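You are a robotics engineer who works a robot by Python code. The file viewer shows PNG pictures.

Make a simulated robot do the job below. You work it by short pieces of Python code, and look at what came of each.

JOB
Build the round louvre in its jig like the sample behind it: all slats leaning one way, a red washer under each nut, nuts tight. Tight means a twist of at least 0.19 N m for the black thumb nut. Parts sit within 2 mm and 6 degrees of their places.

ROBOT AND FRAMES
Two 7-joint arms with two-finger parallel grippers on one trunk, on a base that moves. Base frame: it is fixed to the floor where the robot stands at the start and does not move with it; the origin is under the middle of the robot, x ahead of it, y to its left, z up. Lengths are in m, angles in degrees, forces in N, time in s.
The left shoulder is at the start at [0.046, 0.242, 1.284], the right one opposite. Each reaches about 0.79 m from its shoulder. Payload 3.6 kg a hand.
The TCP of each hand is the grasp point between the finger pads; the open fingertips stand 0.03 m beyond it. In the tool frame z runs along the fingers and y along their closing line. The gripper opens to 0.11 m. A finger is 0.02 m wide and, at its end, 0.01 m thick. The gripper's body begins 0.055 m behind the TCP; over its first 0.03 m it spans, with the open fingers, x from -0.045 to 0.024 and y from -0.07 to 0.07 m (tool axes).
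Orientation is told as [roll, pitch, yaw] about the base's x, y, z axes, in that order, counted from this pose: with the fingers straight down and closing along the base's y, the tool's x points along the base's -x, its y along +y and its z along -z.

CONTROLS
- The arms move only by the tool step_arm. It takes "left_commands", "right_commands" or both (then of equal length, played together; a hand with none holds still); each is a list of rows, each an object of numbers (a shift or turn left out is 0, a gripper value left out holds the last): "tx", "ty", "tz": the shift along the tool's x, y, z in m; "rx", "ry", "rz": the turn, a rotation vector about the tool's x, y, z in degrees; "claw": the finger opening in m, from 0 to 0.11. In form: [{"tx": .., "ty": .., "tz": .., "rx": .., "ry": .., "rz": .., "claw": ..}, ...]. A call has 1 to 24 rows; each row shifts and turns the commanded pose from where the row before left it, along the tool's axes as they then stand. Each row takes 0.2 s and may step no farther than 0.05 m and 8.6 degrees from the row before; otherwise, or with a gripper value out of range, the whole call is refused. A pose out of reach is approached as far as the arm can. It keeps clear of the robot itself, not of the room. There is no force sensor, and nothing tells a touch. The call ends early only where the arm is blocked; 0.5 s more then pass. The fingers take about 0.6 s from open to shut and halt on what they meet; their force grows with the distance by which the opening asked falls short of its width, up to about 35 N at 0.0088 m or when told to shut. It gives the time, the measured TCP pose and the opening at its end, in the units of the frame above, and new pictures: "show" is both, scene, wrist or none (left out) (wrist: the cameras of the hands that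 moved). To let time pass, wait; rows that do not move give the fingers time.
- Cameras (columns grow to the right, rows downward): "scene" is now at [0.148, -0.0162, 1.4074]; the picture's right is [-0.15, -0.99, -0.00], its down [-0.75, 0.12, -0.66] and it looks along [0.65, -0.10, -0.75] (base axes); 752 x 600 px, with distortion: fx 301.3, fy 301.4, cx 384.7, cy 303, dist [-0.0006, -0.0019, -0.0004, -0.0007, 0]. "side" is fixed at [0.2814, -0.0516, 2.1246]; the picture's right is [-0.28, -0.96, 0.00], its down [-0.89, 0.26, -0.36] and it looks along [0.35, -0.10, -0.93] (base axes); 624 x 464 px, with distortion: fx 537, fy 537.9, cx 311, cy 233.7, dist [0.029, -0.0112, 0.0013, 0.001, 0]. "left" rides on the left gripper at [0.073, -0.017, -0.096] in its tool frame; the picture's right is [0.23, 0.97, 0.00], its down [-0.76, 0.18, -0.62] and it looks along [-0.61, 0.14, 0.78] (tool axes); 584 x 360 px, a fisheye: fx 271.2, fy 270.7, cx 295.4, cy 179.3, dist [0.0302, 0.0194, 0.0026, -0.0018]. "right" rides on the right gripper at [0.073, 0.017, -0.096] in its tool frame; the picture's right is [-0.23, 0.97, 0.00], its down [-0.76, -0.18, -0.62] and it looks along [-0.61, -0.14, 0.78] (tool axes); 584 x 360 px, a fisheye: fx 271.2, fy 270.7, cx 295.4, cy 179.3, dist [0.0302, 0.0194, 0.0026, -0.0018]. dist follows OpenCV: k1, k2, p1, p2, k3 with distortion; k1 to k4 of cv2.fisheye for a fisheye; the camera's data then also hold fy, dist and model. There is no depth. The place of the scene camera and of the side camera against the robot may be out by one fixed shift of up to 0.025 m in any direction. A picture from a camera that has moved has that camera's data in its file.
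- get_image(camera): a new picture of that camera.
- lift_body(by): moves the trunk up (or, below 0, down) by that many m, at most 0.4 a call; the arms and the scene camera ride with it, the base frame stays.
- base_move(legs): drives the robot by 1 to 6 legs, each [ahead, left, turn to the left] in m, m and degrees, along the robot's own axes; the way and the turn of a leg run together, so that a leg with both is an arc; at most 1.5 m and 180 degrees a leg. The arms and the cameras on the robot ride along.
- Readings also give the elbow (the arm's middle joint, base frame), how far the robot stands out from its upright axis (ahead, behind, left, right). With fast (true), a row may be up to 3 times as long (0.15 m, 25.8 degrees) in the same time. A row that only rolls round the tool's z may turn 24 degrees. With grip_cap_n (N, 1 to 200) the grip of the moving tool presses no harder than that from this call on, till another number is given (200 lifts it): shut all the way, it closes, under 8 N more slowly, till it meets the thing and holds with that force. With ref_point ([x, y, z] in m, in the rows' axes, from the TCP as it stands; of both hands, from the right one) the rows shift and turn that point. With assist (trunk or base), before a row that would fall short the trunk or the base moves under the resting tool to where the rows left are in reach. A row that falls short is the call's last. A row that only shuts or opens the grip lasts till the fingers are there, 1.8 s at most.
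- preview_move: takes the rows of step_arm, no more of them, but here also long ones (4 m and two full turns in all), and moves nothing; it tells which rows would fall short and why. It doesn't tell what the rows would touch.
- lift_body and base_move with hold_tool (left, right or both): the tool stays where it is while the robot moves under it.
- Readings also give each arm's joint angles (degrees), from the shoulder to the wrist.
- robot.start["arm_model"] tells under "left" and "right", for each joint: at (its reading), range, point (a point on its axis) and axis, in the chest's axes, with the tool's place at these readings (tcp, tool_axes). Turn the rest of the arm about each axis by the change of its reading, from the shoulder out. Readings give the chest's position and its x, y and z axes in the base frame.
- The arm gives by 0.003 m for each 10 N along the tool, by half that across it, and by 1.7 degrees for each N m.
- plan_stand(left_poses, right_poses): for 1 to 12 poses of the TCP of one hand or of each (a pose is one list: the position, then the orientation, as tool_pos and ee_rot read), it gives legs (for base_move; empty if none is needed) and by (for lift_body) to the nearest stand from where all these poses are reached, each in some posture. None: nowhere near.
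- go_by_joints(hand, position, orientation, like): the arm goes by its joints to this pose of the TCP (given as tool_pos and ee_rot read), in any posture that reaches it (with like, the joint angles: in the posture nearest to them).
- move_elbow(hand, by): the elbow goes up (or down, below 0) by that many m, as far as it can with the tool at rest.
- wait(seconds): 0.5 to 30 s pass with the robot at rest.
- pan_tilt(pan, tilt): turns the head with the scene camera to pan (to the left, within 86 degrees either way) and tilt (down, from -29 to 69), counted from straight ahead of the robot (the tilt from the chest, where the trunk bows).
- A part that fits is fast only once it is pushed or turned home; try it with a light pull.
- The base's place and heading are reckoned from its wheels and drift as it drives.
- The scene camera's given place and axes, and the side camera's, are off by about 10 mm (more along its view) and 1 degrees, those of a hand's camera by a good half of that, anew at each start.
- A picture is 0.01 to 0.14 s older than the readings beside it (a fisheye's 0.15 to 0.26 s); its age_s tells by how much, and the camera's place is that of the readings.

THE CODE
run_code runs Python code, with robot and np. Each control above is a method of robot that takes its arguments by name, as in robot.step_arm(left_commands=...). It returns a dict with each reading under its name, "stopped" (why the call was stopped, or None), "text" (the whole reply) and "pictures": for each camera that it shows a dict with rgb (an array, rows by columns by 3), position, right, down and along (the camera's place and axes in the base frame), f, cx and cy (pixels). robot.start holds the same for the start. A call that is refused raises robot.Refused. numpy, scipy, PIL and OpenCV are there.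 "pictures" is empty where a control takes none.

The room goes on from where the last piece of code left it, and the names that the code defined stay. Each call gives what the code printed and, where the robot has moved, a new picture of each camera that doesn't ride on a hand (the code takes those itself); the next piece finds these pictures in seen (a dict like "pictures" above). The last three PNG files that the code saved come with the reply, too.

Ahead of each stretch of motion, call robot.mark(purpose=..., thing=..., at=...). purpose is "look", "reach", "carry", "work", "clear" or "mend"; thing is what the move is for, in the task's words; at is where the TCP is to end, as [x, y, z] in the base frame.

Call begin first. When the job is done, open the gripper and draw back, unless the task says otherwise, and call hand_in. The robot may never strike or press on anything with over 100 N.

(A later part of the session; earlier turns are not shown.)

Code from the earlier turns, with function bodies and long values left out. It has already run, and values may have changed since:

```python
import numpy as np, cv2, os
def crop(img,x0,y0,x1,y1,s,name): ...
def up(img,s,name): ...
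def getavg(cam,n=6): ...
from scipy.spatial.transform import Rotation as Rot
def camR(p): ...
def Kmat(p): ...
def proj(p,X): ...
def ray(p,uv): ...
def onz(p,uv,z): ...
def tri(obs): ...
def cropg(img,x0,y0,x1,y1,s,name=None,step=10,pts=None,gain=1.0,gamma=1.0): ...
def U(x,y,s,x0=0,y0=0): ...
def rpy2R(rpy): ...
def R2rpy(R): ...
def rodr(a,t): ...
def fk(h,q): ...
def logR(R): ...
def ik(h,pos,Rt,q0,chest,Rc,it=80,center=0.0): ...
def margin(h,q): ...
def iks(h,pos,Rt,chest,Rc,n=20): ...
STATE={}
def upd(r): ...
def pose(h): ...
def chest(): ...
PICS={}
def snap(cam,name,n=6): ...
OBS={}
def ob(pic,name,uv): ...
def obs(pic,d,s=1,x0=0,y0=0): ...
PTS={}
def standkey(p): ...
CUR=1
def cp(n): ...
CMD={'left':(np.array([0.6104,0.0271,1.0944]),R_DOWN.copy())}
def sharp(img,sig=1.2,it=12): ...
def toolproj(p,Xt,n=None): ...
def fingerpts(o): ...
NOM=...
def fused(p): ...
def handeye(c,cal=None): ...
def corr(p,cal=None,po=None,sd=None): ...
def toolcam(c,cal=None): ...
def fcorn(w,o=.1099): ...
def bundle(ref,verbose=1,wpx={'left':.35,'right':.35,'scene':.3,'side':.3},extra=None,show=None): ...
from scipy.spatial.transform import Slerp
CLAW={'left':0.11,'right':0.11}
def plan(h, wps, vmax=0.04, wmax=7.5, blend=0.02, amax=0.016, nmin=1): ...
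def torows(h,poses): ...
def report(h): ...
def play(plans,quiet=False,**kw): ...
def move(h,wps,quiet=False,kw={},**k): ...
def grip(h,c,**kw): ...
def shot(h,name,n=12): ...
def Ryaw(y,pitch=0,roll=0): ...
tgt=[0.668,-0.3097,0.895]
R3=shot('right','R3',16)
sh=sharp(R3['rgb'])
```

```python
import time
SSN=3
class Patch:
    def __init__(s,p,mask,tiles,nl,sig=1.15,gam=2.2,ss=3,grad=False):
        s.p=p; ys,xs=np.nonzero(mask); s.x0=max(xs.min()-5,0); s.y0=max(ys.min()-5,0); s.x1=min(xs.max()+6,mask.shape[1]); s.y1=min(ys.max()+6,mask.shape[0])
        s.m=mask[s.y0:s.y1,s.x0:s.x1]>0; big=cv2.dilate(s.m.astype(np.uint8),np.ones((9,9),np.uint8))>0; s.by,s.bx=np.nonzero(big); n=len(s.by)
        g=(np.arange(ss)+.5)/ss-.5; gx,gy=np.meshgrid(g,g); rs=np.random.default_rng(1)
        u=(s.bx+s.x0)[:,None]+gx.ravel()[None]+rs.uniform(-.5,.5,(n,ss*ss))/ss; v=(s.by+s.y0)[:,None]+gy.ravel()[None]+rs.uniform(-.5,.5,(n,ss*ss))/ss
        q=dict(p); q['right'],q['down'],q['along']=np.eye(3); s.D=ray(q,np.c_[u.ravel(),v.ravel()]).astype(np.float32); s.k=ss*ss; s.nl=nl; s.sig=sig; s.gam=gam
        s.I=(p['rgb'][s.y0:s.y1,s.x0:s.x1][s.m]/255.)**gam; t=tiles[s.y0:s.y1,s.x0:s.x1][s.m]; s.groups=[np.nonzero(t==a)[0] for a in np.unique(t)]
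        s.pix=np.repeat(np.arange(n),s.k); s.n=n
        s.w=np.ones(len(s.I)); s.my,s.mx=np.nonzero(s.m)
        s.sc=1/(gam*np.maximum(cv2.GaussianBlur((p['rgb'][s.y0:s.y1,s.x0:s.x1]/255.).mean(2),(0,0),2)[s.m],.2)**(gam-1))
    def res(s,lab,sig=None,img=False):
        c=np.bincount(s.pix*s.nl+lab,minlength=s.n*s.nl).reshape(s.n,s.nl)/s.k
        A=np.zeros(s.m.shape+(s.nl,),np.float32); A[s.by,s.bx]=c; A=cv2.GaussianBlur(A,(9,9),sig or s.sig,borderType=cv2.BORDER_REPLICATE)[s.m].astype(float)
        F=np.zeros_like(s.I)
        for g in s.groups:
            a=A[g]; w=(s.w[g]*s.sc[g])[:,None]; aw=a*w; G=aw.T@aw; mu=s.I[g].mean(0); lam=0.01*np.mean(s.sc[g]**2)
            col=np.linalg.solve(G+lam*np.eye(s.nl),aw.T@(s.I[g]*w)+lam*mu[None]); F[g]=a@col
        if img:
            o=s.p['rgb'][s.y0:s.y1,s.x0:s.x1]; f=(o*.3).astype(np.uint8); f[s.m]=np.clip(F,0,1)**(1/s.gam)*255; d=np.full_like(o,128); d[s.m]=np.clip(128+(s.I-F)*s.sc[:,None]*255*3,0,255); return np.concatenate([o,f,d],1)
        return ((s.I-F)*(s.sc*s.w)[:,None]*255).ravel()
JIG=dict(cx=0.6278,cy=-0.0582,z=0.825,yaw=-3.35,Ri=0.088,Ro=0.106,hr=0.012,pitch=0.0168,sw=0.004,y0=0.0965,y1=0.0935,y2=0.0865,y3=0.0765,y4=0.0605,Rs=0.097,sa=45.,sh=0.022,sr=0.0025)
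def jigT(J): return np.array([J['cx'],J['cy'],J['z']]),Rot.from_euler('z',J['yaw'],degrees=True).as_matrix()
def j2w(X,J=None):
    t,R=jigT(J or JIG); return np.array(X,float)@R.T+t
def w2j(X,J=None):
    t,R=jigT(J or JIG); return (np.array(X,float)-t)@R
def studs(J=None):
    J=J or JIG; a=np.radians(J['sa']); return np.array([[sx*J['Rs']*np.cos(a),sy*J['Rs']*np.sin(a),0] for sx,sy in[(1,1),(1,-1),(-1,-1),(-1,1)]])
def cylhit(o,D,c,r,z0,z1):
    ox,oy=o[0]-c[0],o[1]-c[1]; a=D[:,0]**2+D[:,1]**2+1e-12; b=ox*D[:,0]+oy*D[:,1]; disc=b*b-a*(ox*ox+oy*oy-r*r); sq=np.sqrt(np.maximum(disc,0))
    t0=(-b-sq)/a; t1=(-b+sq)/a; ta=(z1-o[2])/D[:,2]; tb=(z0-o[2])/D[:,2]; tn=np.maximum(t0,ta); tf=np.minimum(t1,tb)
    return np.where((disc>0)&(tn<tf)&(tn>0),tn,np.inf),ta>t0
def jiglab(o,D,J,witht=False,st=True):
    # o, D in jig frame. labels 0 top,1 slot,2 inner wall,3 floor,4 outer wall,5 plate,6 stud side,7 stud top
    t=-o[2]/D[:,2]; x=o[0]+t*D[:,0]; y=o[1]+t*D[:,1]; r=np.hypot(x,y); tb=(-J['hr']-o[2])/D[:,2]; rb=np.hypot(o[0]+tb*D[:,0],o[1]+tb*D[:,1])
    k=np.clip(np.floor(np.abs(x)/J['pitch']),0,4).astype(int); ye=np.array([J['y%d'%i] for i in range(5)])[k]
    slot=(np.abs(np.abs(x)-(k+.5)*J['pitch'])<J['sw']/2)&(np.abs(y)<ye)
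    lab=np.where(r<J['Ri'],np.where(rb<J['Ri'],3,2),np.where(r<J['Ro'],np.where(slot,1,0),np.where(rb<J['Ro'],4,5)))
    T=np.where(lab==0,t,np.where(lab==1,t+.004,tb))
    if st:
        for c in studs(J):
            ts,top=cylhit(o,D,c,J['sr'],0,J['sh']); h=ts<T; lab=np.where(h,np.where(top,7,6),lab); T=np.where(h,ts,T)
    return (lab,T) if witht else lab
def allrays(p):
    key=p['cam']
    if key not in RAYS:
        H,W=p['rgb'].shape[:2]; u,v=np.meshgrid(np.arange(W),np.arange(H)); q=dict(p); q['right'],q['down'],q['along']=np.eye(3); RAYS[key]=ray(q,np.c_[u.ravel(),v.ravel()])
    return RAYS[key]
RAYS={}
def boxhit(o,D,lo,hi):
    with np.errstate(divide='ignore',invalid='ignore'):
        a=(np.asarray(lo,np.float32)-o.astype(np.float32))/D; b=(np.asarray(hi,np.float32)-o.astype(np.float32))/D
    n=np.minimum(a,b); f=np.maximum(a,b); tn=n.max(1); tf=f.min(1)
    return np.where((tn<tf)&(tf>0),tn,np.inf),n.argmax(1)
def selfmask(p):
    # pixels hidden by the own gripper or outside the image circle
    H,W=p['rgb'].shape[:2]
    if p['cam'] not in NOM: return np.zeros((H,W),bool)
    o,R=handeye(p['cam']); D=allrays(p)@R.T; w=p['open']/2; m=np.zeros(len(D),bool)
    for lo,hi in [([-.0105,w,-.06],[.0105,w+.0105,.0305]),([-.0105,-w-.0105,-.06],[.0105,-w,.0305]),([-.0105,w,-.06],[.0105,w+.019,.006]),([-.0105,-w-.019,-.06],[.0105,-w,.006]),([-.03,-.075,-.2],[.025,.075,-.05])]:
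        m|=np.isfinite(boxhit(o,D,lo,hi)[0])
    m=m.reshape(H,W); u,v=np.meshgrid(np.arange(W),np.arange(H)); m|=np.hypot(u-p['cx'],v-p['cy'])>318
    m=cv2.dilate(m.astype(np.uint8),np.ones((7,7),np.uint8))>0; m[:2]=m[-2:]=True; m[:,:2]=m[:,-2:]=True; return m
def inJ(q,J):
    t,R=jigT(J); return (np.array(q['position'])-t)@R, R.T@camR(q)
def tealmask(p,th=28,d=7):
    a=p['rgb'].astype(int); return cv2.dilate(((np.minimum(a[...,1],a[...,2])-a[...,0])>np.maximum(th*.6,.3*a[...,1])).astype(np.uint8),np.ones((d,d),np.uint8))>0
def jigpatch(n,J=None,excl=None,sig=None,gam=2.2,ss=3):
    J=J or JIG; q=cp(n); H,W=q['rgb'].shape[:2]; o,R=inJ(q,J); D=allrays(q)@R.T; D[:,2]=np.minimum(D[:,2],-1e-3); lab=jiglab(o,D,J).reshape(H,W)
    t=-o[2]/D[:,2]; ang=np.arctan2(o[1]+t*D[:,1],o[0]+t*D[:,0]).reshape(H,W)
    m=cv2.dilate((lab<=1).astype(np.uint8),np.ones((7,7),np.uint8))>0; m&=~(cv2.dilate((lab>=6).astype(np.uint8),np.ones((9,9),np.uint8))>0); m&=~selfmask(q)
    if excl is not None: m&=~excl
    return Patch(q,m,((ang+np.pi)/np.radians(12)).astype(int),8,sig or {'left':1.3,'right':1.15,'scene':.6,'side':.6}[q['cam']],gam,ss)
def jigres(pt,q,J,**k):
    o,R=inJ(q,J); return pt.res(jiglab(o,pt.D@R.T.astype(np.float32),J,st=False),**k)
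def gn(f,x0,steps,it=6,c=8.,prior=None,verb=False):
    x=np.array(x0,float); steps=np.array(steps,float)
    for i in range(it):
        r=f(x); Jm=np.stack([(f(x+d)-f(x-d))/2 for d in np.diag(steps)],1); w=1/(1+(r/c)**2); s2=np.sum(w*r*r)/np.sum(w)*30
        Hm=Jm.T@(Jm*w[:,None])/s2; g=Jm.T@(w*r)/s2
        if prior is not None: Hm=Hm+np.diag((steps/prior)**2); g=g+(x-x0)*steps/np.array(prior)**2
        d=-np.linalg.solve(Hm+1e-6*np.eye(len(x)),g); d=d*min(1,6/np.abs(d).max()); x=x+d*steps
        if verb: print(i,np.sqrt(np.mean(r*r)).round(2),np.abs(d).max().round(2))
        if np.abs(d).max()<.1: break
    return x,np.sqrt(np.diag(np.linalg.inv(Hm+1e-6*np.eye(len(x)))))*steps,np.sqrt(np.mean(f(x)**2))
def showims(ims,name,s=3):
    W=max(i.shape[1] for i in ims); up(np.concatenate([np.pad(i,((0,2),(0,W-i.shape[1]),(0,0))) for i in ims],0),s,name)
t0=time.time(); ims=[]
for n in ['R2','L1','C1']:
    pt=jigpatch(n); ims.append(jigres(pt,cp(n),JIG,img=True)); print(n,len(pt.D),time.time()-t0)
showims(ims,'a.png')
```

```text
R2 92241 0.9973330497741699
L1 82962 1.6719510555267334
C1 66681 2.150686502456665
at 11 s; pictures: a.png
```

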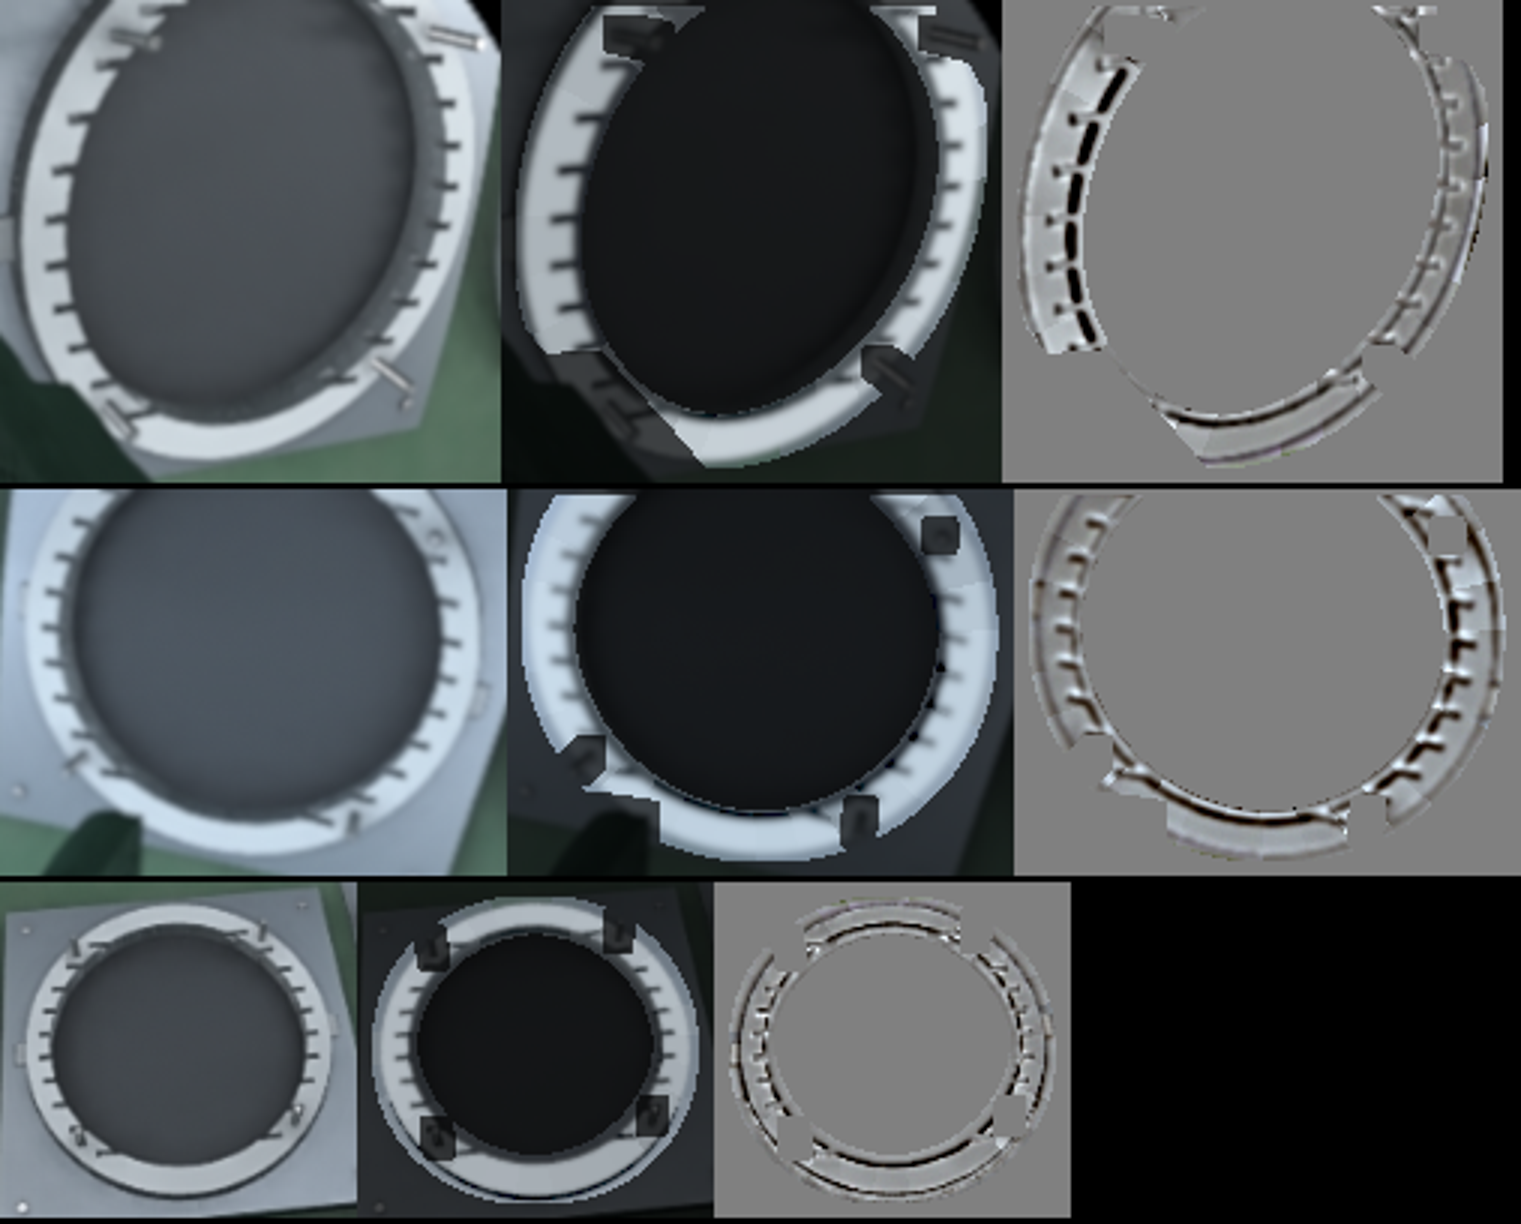

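```python
def fitjig(n,keys,J,gam,sig,it=6,pt=None,fitsig=True):
    q=cp(n); pt=pt or jigpatch(n,J,gam=gam)
    st={'yaw':.08,'pitch':.00004}; 
    def f(x):
        Jx=dict(J); Jx.update(zip(keys,x)); return jigres(pt,q,Jx,sig=x[-1] if fitsig else sig)
    x,sg,rms=gn(f,[J[k] for k in keys]+([sig] if fitsig else []),[st.get(k,.0002) for k in keys]+([.05] if fitsig else []),it=it)
    Jx=dict(J); Jx.update(zip(keys,x)); return Jx,x,sg,rms,pt
keys=['cx','cy','z','yaw','Ri','Ro','hr','sw','y0','y1','y2','y3','y4']
t0=time.time(); ims=[]
for n,gam in [('R2',1.),('R2',2.2),('L1',1.)]:
    Jx,x,sg,rms,pt=fitjig(n,keys,JIG,gam,1.15); print(n,gam,round(rms,2),dict(zip(keys+['sig'],np.round(x,5).tolist())),time.time()-t0)
    ims.append(jigres(pt,cp(n),Jx,sig=x[-1],img=True))
showims(ims,'a.png')
```

```text
R2 1.0 6.85 {'cx': 0.62777, 'cy': -0.05925, 'z': 0.82505, 'yaw': -3.38521, 'Ri': 0.08901, 'Ro': 0.10546, 'hr': 0.01152, 'sw': 0.00343, 'y0': 0.09637, 'y1': 0.09337, 'y2': 0.08701, 'y3': 0.07651, 'y4': 0.05965, 'sig': 0.85851} 5.378601789474487
R2 2.2 6.72 {'cx': 0.62764, 'cy': -0.05949, 'z': 0.82541, 'yaw': -3.39914, 'Ri': 0.08926, 'Ro': 0.10501, 'hr': 0.01328, 'sw': 0.00399, 'y0': 0.09665, 'y1': 0.09362, 'y2': 0.08724, 'y3': 0.07685, 'y4': 0.05986, 'sig': 0.82375} 10.49760627746582
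L1 1.0 4.8 {'cx': 0.6289, 'cy': -0.05745, 'z': 0.82533, 'yaw': -3.43955, 'Ri': 0.08873, 'Ro': 0.1048, 'hr': 0.01419, 'sw': 0.00368, 'y0': 0.09633, 'y1': 0.09334, 'y2': 0.08683, 'y3': 0.07695, 'y4': 0.0599, 'sig': 0.97296} 15.528566360473633
at 11 s; pictures: a.png
```

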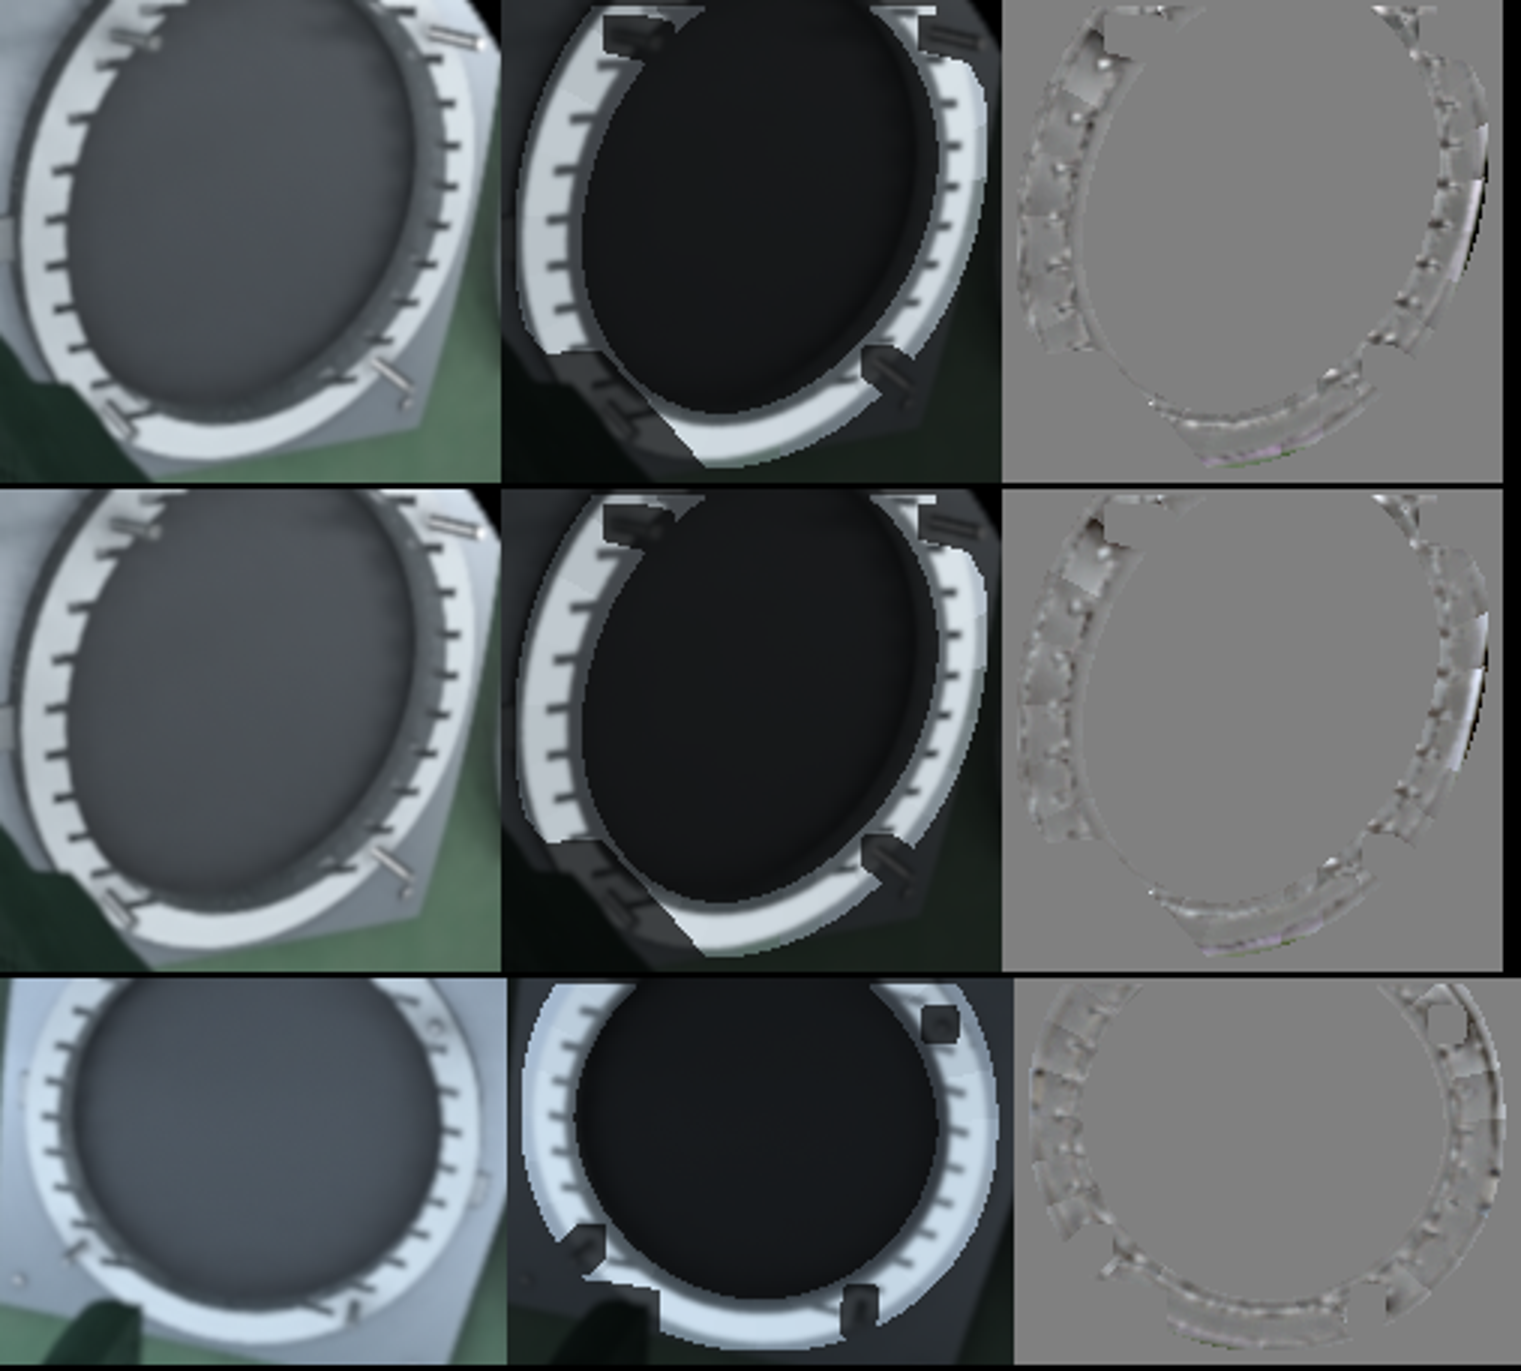

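```python
JIG.update(cx=0.6277,cy=-0.0594,z=0.8253,yaw=-3.4,Ri=0.089,Ro=0.105,hr=0.013,sw=0.0039,y0=0.0965,y1=0.0935,y2=0.0871,y3=0.0768,y4=0.0599)
SIG={'left':.95,'right':.84,'scene':.55,'side':.55}
SL=dict(tw=0.0025,th=0.006,bz=-0.003,bw=0.017,bt=0.0015,al=40.,fl=0.014,ft=0.003,fz0=-0.010,fz1=0.015,fo=0.004,fy=0.005,fx=0.0045,fg=0.0016,fz=-0.002,tz=-0.013)
HL=[0.0958,0.0928,0.0864,0.0762,0.0593]; HB=[0.0865,0.082,0.073,0.059,0.033]
KIND={1:1,2:4,3:0,4:3,5:2,6:4,7:0,8:3,9:2,10:1}
def slatlab(o,D,S,hl,hb,fork=True):
    # slat frame: origin at the middle of the tenons' top. labels: 0 background; 1-3 tenon; 4-6 blade; 7-9 fin; 10-12 fork
    T=np.full(len(D),np.inf,np.float32); lab=np.zeros(len(D),int)
    def add(o_,D_,lo,hi,b):
        t,ax=boxhit(o_,D_,lo,hi); h=t<T; T[h]=t[h]; lab[h]=b+ax[h]
    add(o,D,[-S['tw']/2,hb-.001,-S['th']],[S['tw']/2,hl,0],1); add(o,D,[-S['tw']/2,-hl,-S['th']],[S['tw']/2,-hb+.001,0],1)
    Rb=Rot.from_euler('y',S['al'],degrees=True).as_matrix().astype(np.float32); add((o-[0,0,S['bz']])@Rb,D@Rb,[-S['bt']/2,-hb,-S['bw']/2],[S['bt']/2,hb,S['bw']/2],4)
    add(o,D,[-S['fl']/2,-S['ft']/2,S['fz0']],[S['fl']/2,S['ft']/2,S['fz1']],7)
    if fork:
        for sy in(-1,1):
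            yc=sy*(hl-S['fo'])
            add(o,D,[S['fg'],yc-S['fy']/2,S['tz']],[S['fx'],yc+S['fy']/2,S['fz']],10); add(o,D,[-S['fx'],yc-S['fy']/2,S['tz']],[-S['fg'],yc+S['fy']/2,S['fz']],10)
    return lab,T
def slatT(P): return np.array(P[:3]),Rot.from_euler('xyz',[P[4] if len(P)>4 else 0,P[5] if len(P)>5 else 0,P[3]],degrees=True).as_matrix()
def inF(q,t,R): return (np.array(q['position'])-t)@R, R.T@camR(q)
TR={k:[0.6742+(k-6)*0.0298,-0.3107-(k-6)*0.00176,0.8152,-3.4] for k in range(1,11)}
def traypatch(n,k,parts='efe',ss=3):
    q=cp(n); H,W=q['rgb'].shape[:2]; t,R=slatT(TR[k]); o,Rc_=inF(q,t,R); D=(allrays(q)@Rc_.T).astype(np.float32); hl,hb=HL[KIND[k]],HB[KIND[k]]
    c=proj(q,t+np.array([[x,y,z] for x in(-.01,.01) for y in np.linspace(-hl-.004,hl+.004,9) for z in(-.014,.016)])@R.T); x0,y0=np.maximum(c.min(0)-3,0).astype(int); x1,y1=(c.max(0)+4).astype(int)
    bm=np.zeros((H,W),bool); bm[y0:y1,x0:x1]=True; idx=np.nonzero(bm.ravel())[0]
    lab=np.zeros(H*W,int); lab[idx]=slatlab(o,D[idx],SL,hl,hb)[0]; lab=lab.reshape(H,W)
    oth=np.zeros(H*W,bool)
    for j in (k-1,k+1):
        if j in TR and j in ONTRAY:
            o2,R2_=inF(q,*slatT(TR[j])); oth[idx]|=slatlab(o2,(allrays(q)[idx]@R2_.T).astype(np.float32),SL,HL[KIND[j]],HB[KIND[j]])[0]>0
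    yy=(o[1]+(-.003-o[2])/np.minimum(D[:,2],-1e-3)*D[:,1]).reshape(H,W)
    m=cv2.dilate((lab>0).astype(np.uint8),np.ones((7,7),np.uint8))>0; m&=~selfmask(q); m&=~(cv2.dilate(oth.reshape(H,W).astype(np.uint8),np.ones((7,7),np.uint8))>0)
    m&=(np.abs(yy)<.010)|(np.abs(yy)>hb-.008)
    if m.sum()<50: return None
    return Patch(q,m,np.digitize(yy,[-.015,.015]),13,SIG[q['cam']],2.2,ss)
def trayres(pt,q,P,S,hl,hb,**k):
    o,R=inF(q,*slatT(P)); return pt.res(slatlab(o,pt.D@R.T.astype(np.float32),S,hl,hb)[0],**k)
ONTRAY=set(range(1,11))
t0=time.time()
items=[(n,k,traypatch(n,k),cp(n)) for n in['R2','R3'] for k in(4,5,6)]
print(time.time()-t0,[len(i[2].D) for i in items])
dk=['tw','th','bz','bw','bt','al','fl','ft','fz0','fz1','fo','fy','fx','fg','fz']
def unpack(x):
    S=dict(SL); S.update(zip(dk,x)); i=len(dk); z=x[i]; Ps={k:[x[i+1+5*j],x[i+2+5*j],z,x[i+3+5*j]] for j,k in enumerate((4,5,6))}; Ls={k:(x[i+4+5*j],x[i+5+5*j]) for j,k in enumerate((4,5,6))}; return S,Ps,Ls
CACHE={}
def f(x):
    S,Ps,Ls=unpack(x); out=[]
    for n,k,pt,q in items:
        key=(n,k,tuple(S.values()),tuple(Ps[k]),Ls[k])
        if key not in CACHE: CACHE[key]=trayres(pt,q,Ps[k],S,*Ls[k])
        out.append(CACHE[key])
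    return np.concatenate(out)
x0=[SL[k] for k in dk]+[0.8152]+sum([[TR[k][0],TR[k][1],TR[k][3],HL[KIND[k]],HB[KIND[k]]] for k in(4,5,6)],[])
steps=[1.5 if k=='al' else .00025 for k in dk]+[.00025]+[.00025,.00025,.15,.00025,.00025]*3
x,sg,rms=gn(f,x0,steps,it=5,verb=True); CACHE={}
S,Ps,Ls=unpack(x); print({k:round(float(v),5) for k,v in S.items()}); print({k:np.array(v) for k,v in Ps.items()},{k:np.array(v) for k,v in Ls.items()},time.time()-t0)
showims([trayres(pt,q,Ps[k],S,*Ls[k],img=True) for n,k,pt,q in items],'a.png',2)
```

```text
2.3012759685516357 [25812, 22932, 26685, 40203, 38448, 44937]
0 14.42 3.77
1 13.41 4.61
2 12.5 4.3
3 11.8 4.38
4 11.25 3.1
{'tw': 0.00291, 'th': 0.01104, 'bz': -0.00467, 'bw': 0.01762, 'bt': 0.00212, 'al': 35.10994, 'fl': 0.01352, 'ft': 0.00335, 'fz0': -0.01203, 'fz1': 0.0142, 'fo': 0.00458, 'fy': 0.00616, 'fx': 0.00604, 'fg': 0.00229, 'fz': -0.00159, 'tz': -0.013}
{4: array([ 0.6144, -0.3071,  0.8162, -3.32  ]), 5: array([ 0.6444, -0.3088,  0.8162, -3.3379]), 6: array([ 0.6745, -0.3105,  0.8162, -3.324 ])} {4: array([0.0769, 0.0596]), 5: array([0.0872, 0.0741]), 6: array([0.0601, 0.0329])} 93.9181296825409
at 11 s; pictures: a.png
```

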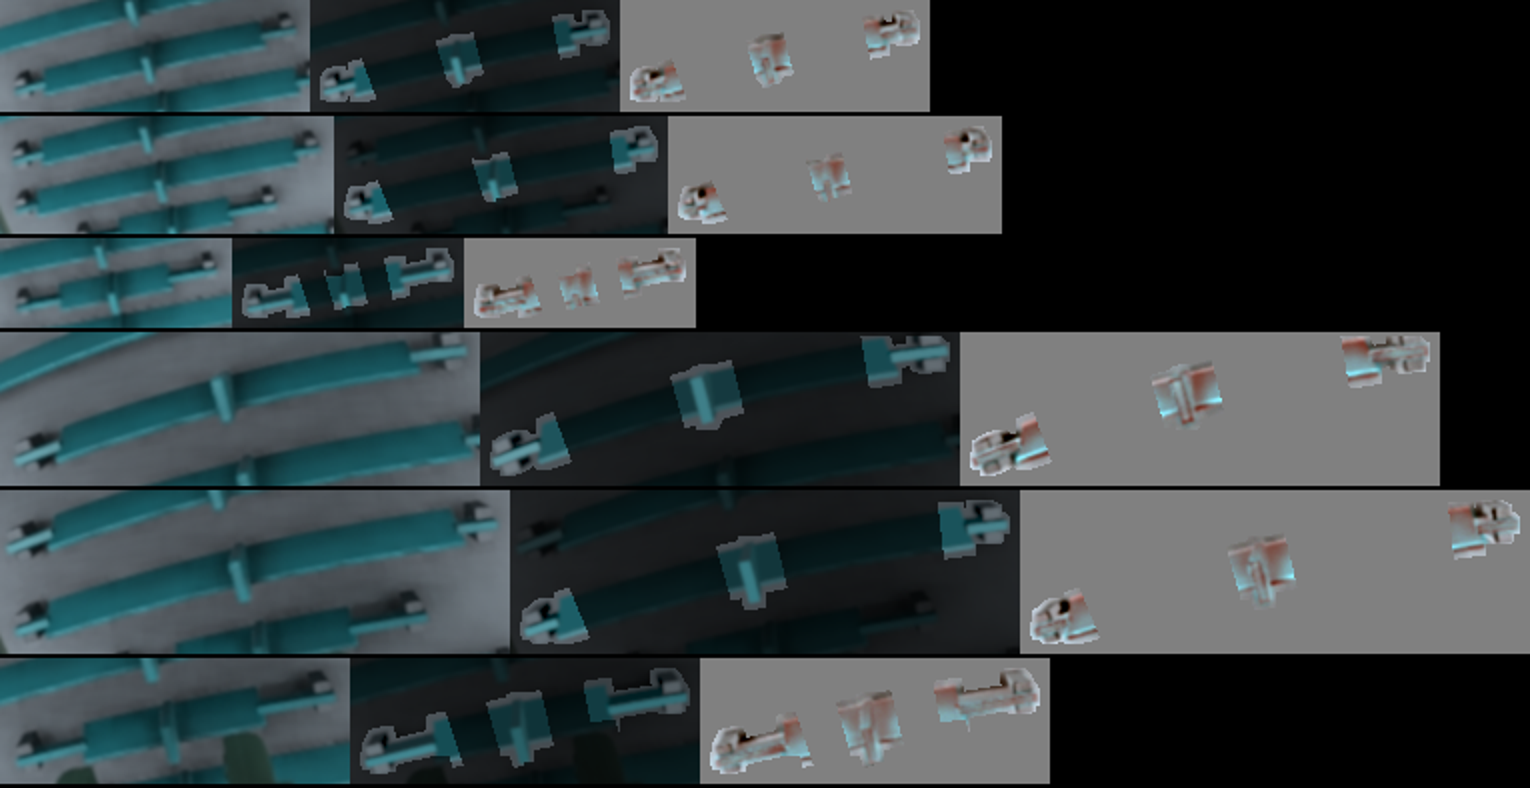

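```python
SL.update({k:float(v) for k,v in S.items()}); SL['th']=0.007
HL[2],HL[3],HL[4]=0.0872,0.0769,0.0601; HB[2],HB[3],HB[4]=0.0741,0.0596,0.0329; HL[0],HL[1]=0.0966,0.0936
TR={k:[0.6745+(k-6)*0.03005,-0.3105-(k-6)*0.00173,0.8162,-3.33] for k in range(1,11)}
GOFF=np.array([-0.0025,0,0.0353])   # TCP in the slat's frame
def grasp_pose(k):
    t,R=slatT(TR[k]); return t+R@GOFF, Ryaw(TR[k][3])
g,Rg=grasp_pose(6); print(g)
robot.mark(purpose='reach',thing='shortest slat',at=g.tolist())
play({'right':plan('right',[(g+[0,0,0.015],Rg,0.022),(g,Rg,0.018,0.012)]),'left':plan('left',[([0.61,0.22,0.99],Ryaw(-3.4),0.06)])})
R4=shot('right','R4'); L2=shot('left','L2'); up(sharp(R4['rgb'],.9),2.5,'a.png'); up(sharp(L2['rgb'],1),2.5,'b.png')
```

```text
[ 0.672  -0.3104  0.8515]
right t 13.6 cmd [ 0.672  -0.3104  0.8515] [ 0.    0.   -3.33] err mm [ 1.7 -0.  -0.7] deg [-0.11 -0.19  0.23] open 0.0183 q [58.6, 46.3, -80.3, 80.8, 91.7, -83.1, 63.4]
left t 13.6 cmd [0.61 0.22 0.99] [ 0.   0.  -3.4] err mm [-1.8  1.7 -0.4] deg [ 0.1  -0.01 -0.  ] open 0.06 q [91.2, 49.3, -106.1, 113.7, 106.3, -88.2, 88.4]
at 14 s; pictures: scene, side, a.png, b.png
```

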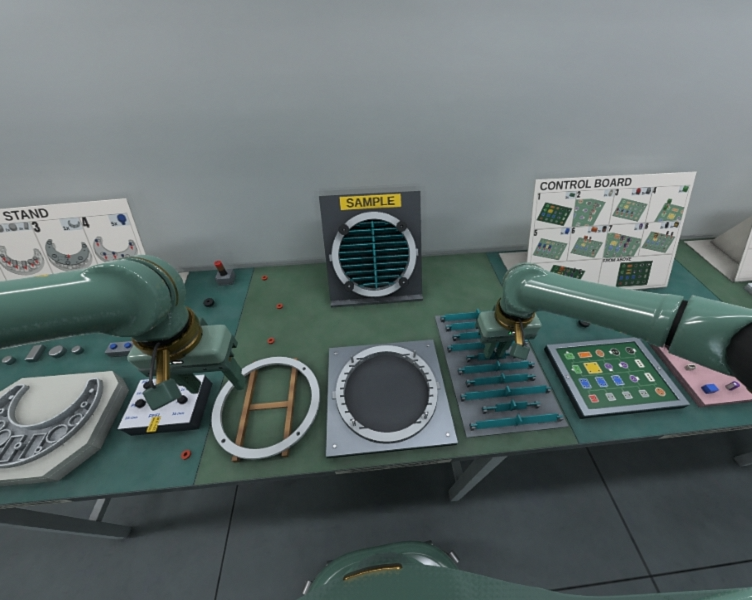

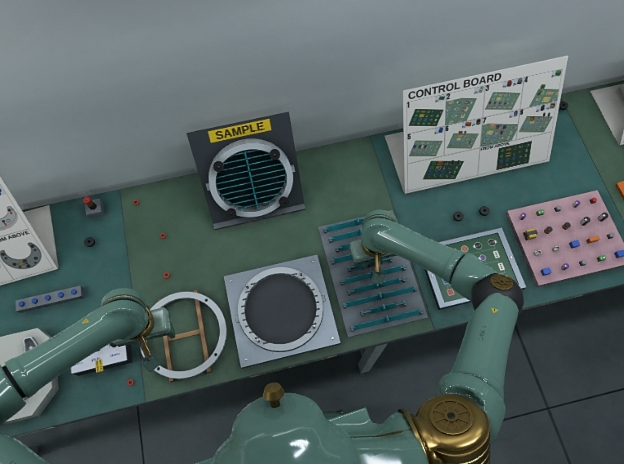

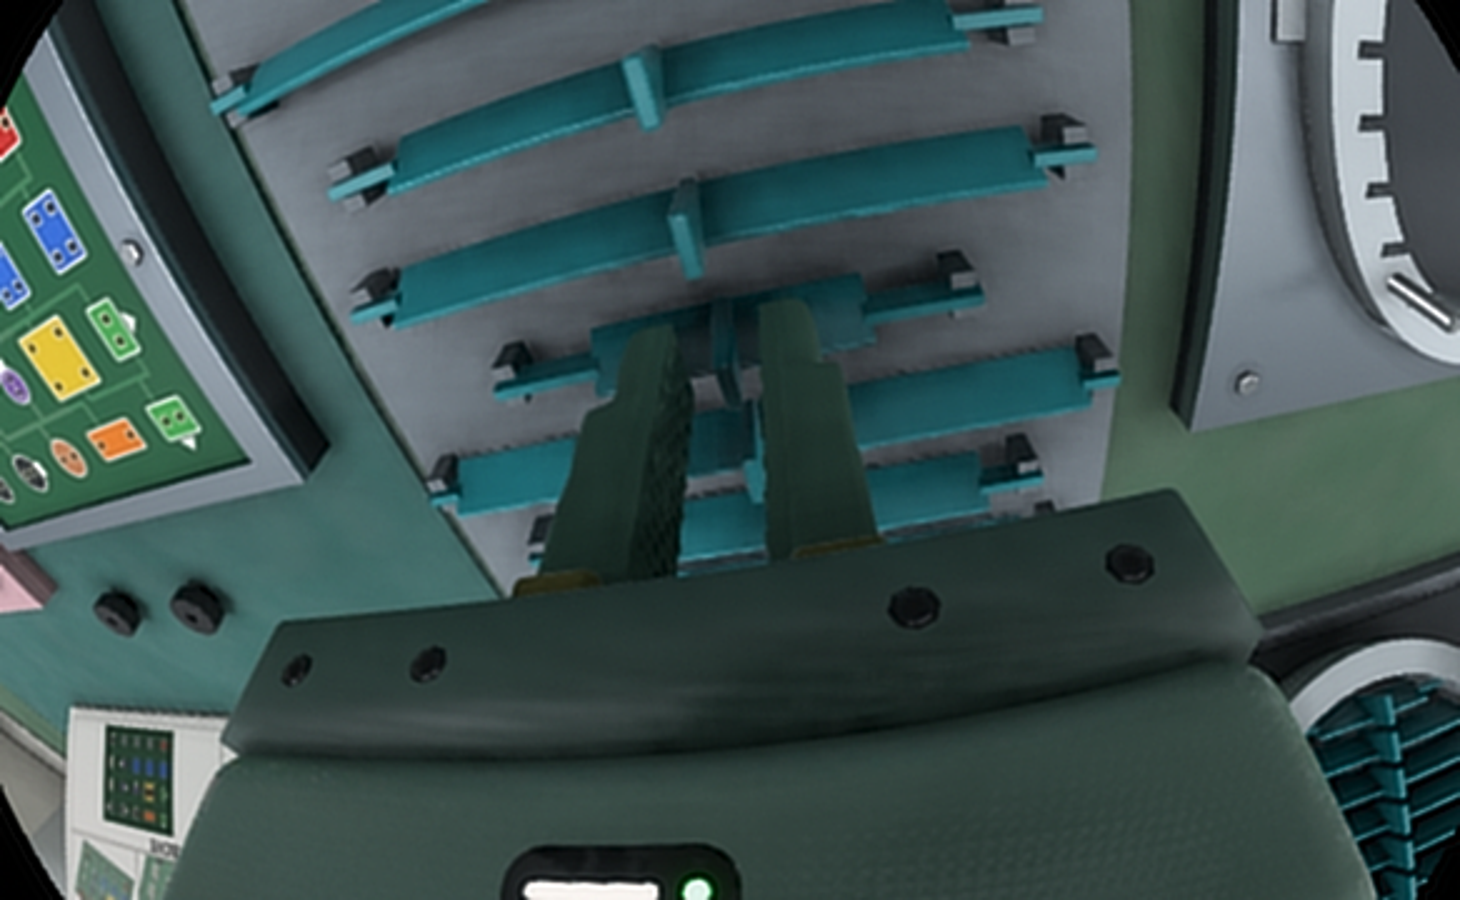

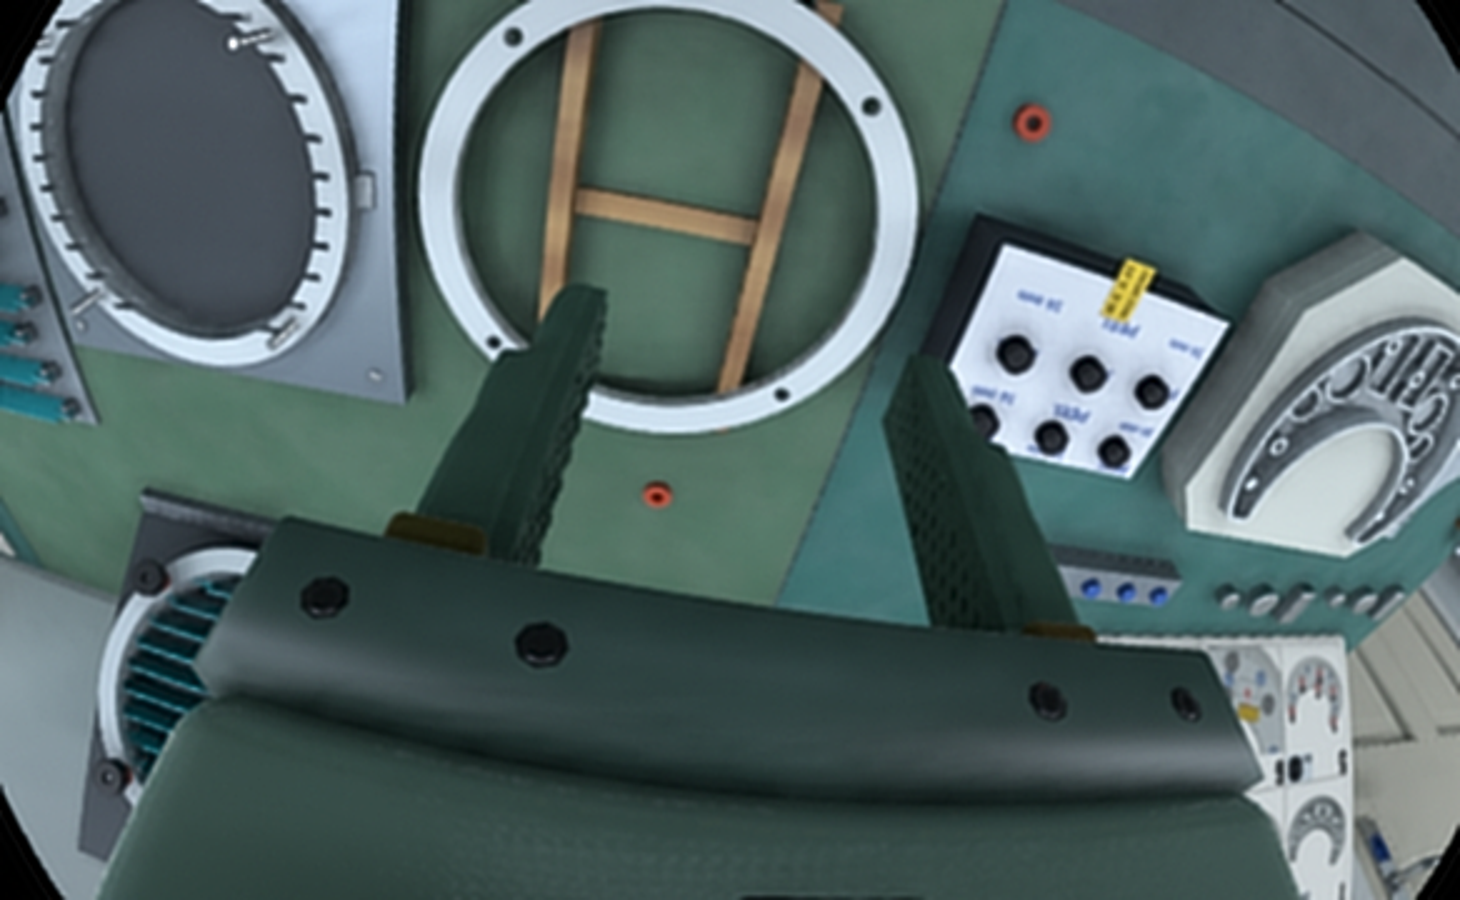

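```python
def boxhit(o,D,lo,hi):
    I=1/np.where(np.abs(D)<1e-9,1e-9,D).T; o=o.astype(np.float32); n=[];f=[]
    for i in range(3):
        a=np.float32(lo[i]-o[i])*I[i]; b=np.float32(hi[i]-o[i])*I[i]; n.append(np.minimum(a,b)); f.append(np.maximum(a,b))
    tn=np.maximum(np.maximum(n[0],n[1]),n[2]); tf=np.minimum(np.minimum(f[0],f[1]),f[2])
    return np.where((tn<tf)&(tf>0),tn,np.float32(np.inf)),(tn==n[1])*1+((tn==n[2])&(tn!=n[1]))*2
def fittray(n,k,free=(0,1,2,3),lens=False,it=5):
    q=cp(n); pt=traypatch(n,k); hl,hb=HL[KIND[k]],HB[KIND[k]]; P0=np.array(TR[k]+[0,0.]); free=list(free)
    def un(x):
        P=P0.copy(); P[free]=x[:len(free)]; return (P,)+(tuple(x[-2:]) if lens else (hl,hb))
    def f(x):
        P,a,b=un(x); return trayres(pt,q,P,SL,a,b)
    st=np.array([.00025,.00025,.00025,.15,.2,1])[free]
    x,sg,rms=gn(f,np.r_[P0[free],[hl,hb] if lens else []],np.r_[st,[.00025]*2 if lens else []],it=it)
    P,a,b=un(x); return P,a,b,sg,rms,trayres(pt,q,P,SL,a,b,img=True)
t0=time.time(); ims=[]
for n in ['R4','R3','R2']:
  for k in (4,5,6):
    P,a,b,sg,rms,im=fittray(n,k); print(n,k,np.round((P[:3]-TR[k][:3])*1000,2),round(P[3],2),np.round(sg[:3]*1000,2),round(rms,1)); 
    if n=='R4': ims.append(im)
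print(time.time()-t0); showims(ims,'a.png',1.5)
for n in ['R2','R3','R4']: print(n,cp(n)['T'][0],R2rpy(cp(n)['T'][1]),PICS[n].get('cmd',[0])[0],PICS[n]['tcp'])
```

```text
R4 4 [ 0.24 -0.53 -0.29] -3.32 [0.03 0.04 0.11] 12.9
R4 5 [ 0.24 -0.39 -0.05] -3.3 [0.04 0.05 0.1 ] 14.2
R4 6 [ 0.09 -0.28  0.2 ] -3.33 [0.11 0.09 0.19] 13.5
R3 4 [-0.1  -0.04  0.19] -3.3 [0.04 0.05 0.15] 12.5
R3 5 [-0.17  0.08  0.4 ] -3.32 [0.05 0.06 0.15] 13.4
R3 6 [-0.13 -0.    0.18] -3.31 [0.1  0.09 0.21] 12.4
R2 4 [-0.18  0.12  0.31] -3.34 [0.13 0.12 0.32] 12.8
R2 5 [-0.29  0.09  0.01] -3.41 [0.13 0.12 0.24] 13.9
R2 6 [-0.36  0.07 -0.06] -3.45 [0.2  0.13 0.3 ] 11.9
6.63808012008667
R2 [ 0.5858 -0.2849  0.9799] [-0.0642  0.0301 -3.2231] 0 [ 0.5838 -0.2853  0.9803]
R3 [ 0.6682 -0.3098  0.8947] [-0.0513 -0.1444 -3.1334] [ 0.668  -0.3097  0.895 ] [ 0.6682 -0.3094  0.8947]
R4 [ 0.6736 -0.3106  0.8514] [-0.0785 -0.1696 -3.1265] [ 0.672  -0.3104  0.8515] [ 0.6737 -0.3104  0.8508]
at 14 s; pictures: a.png
```

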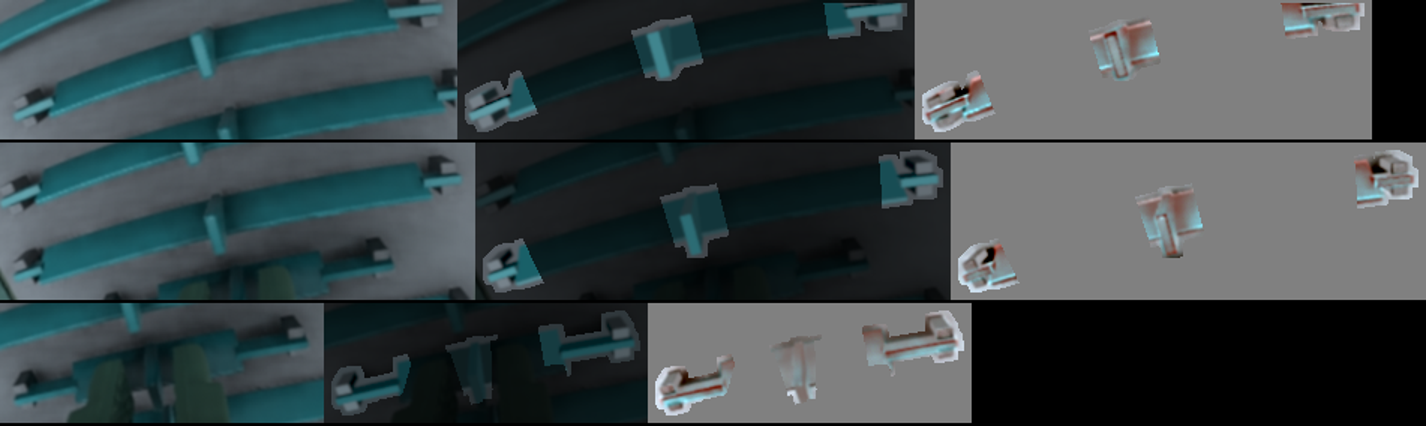

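```python
grip('right',0.0)
R5=shot('right','R5')
def slot_pose(i): return j2w([(i-4.5)*JIG['pitch'],0,0])
Rj=Ryaw(JIG['yaw']-0.2)
p=CMD['right'][0]; tg=slot_pose(9)+[-0.001,0,0.0353+0.030]
robot.mark(purpose='carry',thing='shortest slat',at=(slot_pose(9)+[-0.001,0,0.0353]).tolist())
move('right',[(p+[0,0,0.016],None,None,0.012),(p+[0,0,0.05],None,None,0.03),(tg+[0,-0.03,0.015],Rj),(tg,Rj)])
R6=shot('right','R6'); up(sharp(R6['rgb'],.9),2.5,'b.png'); up(sharp(R5['rgb'],.9),2.5,'a.png')
```

```text
right t 14.2 cmd [ 0.672  -0.3104  0.8515] [ 0.    0.   -3.33] err mm [ 1.7  0.1 -0.2] deg [-0.21 -0.19  0.23] open 0.0031 q [58.6, 46.3, -80.3, 81.1, 91.5, -83.1, 63.6]
right t 16.9 cmd [ 0.7022 -0.0639  0.8906] [ 0.   0.  -3.6] err mm [ 0.1  0.3 -1. ] deg [-0.19  0.11  0.1 ] open 0.0031 q [67.0, 12.8, -84.3, 68.0, 94.3, -95.7, 88.7]
at 17 s; pictures: scene, side, b.png, a.png
```

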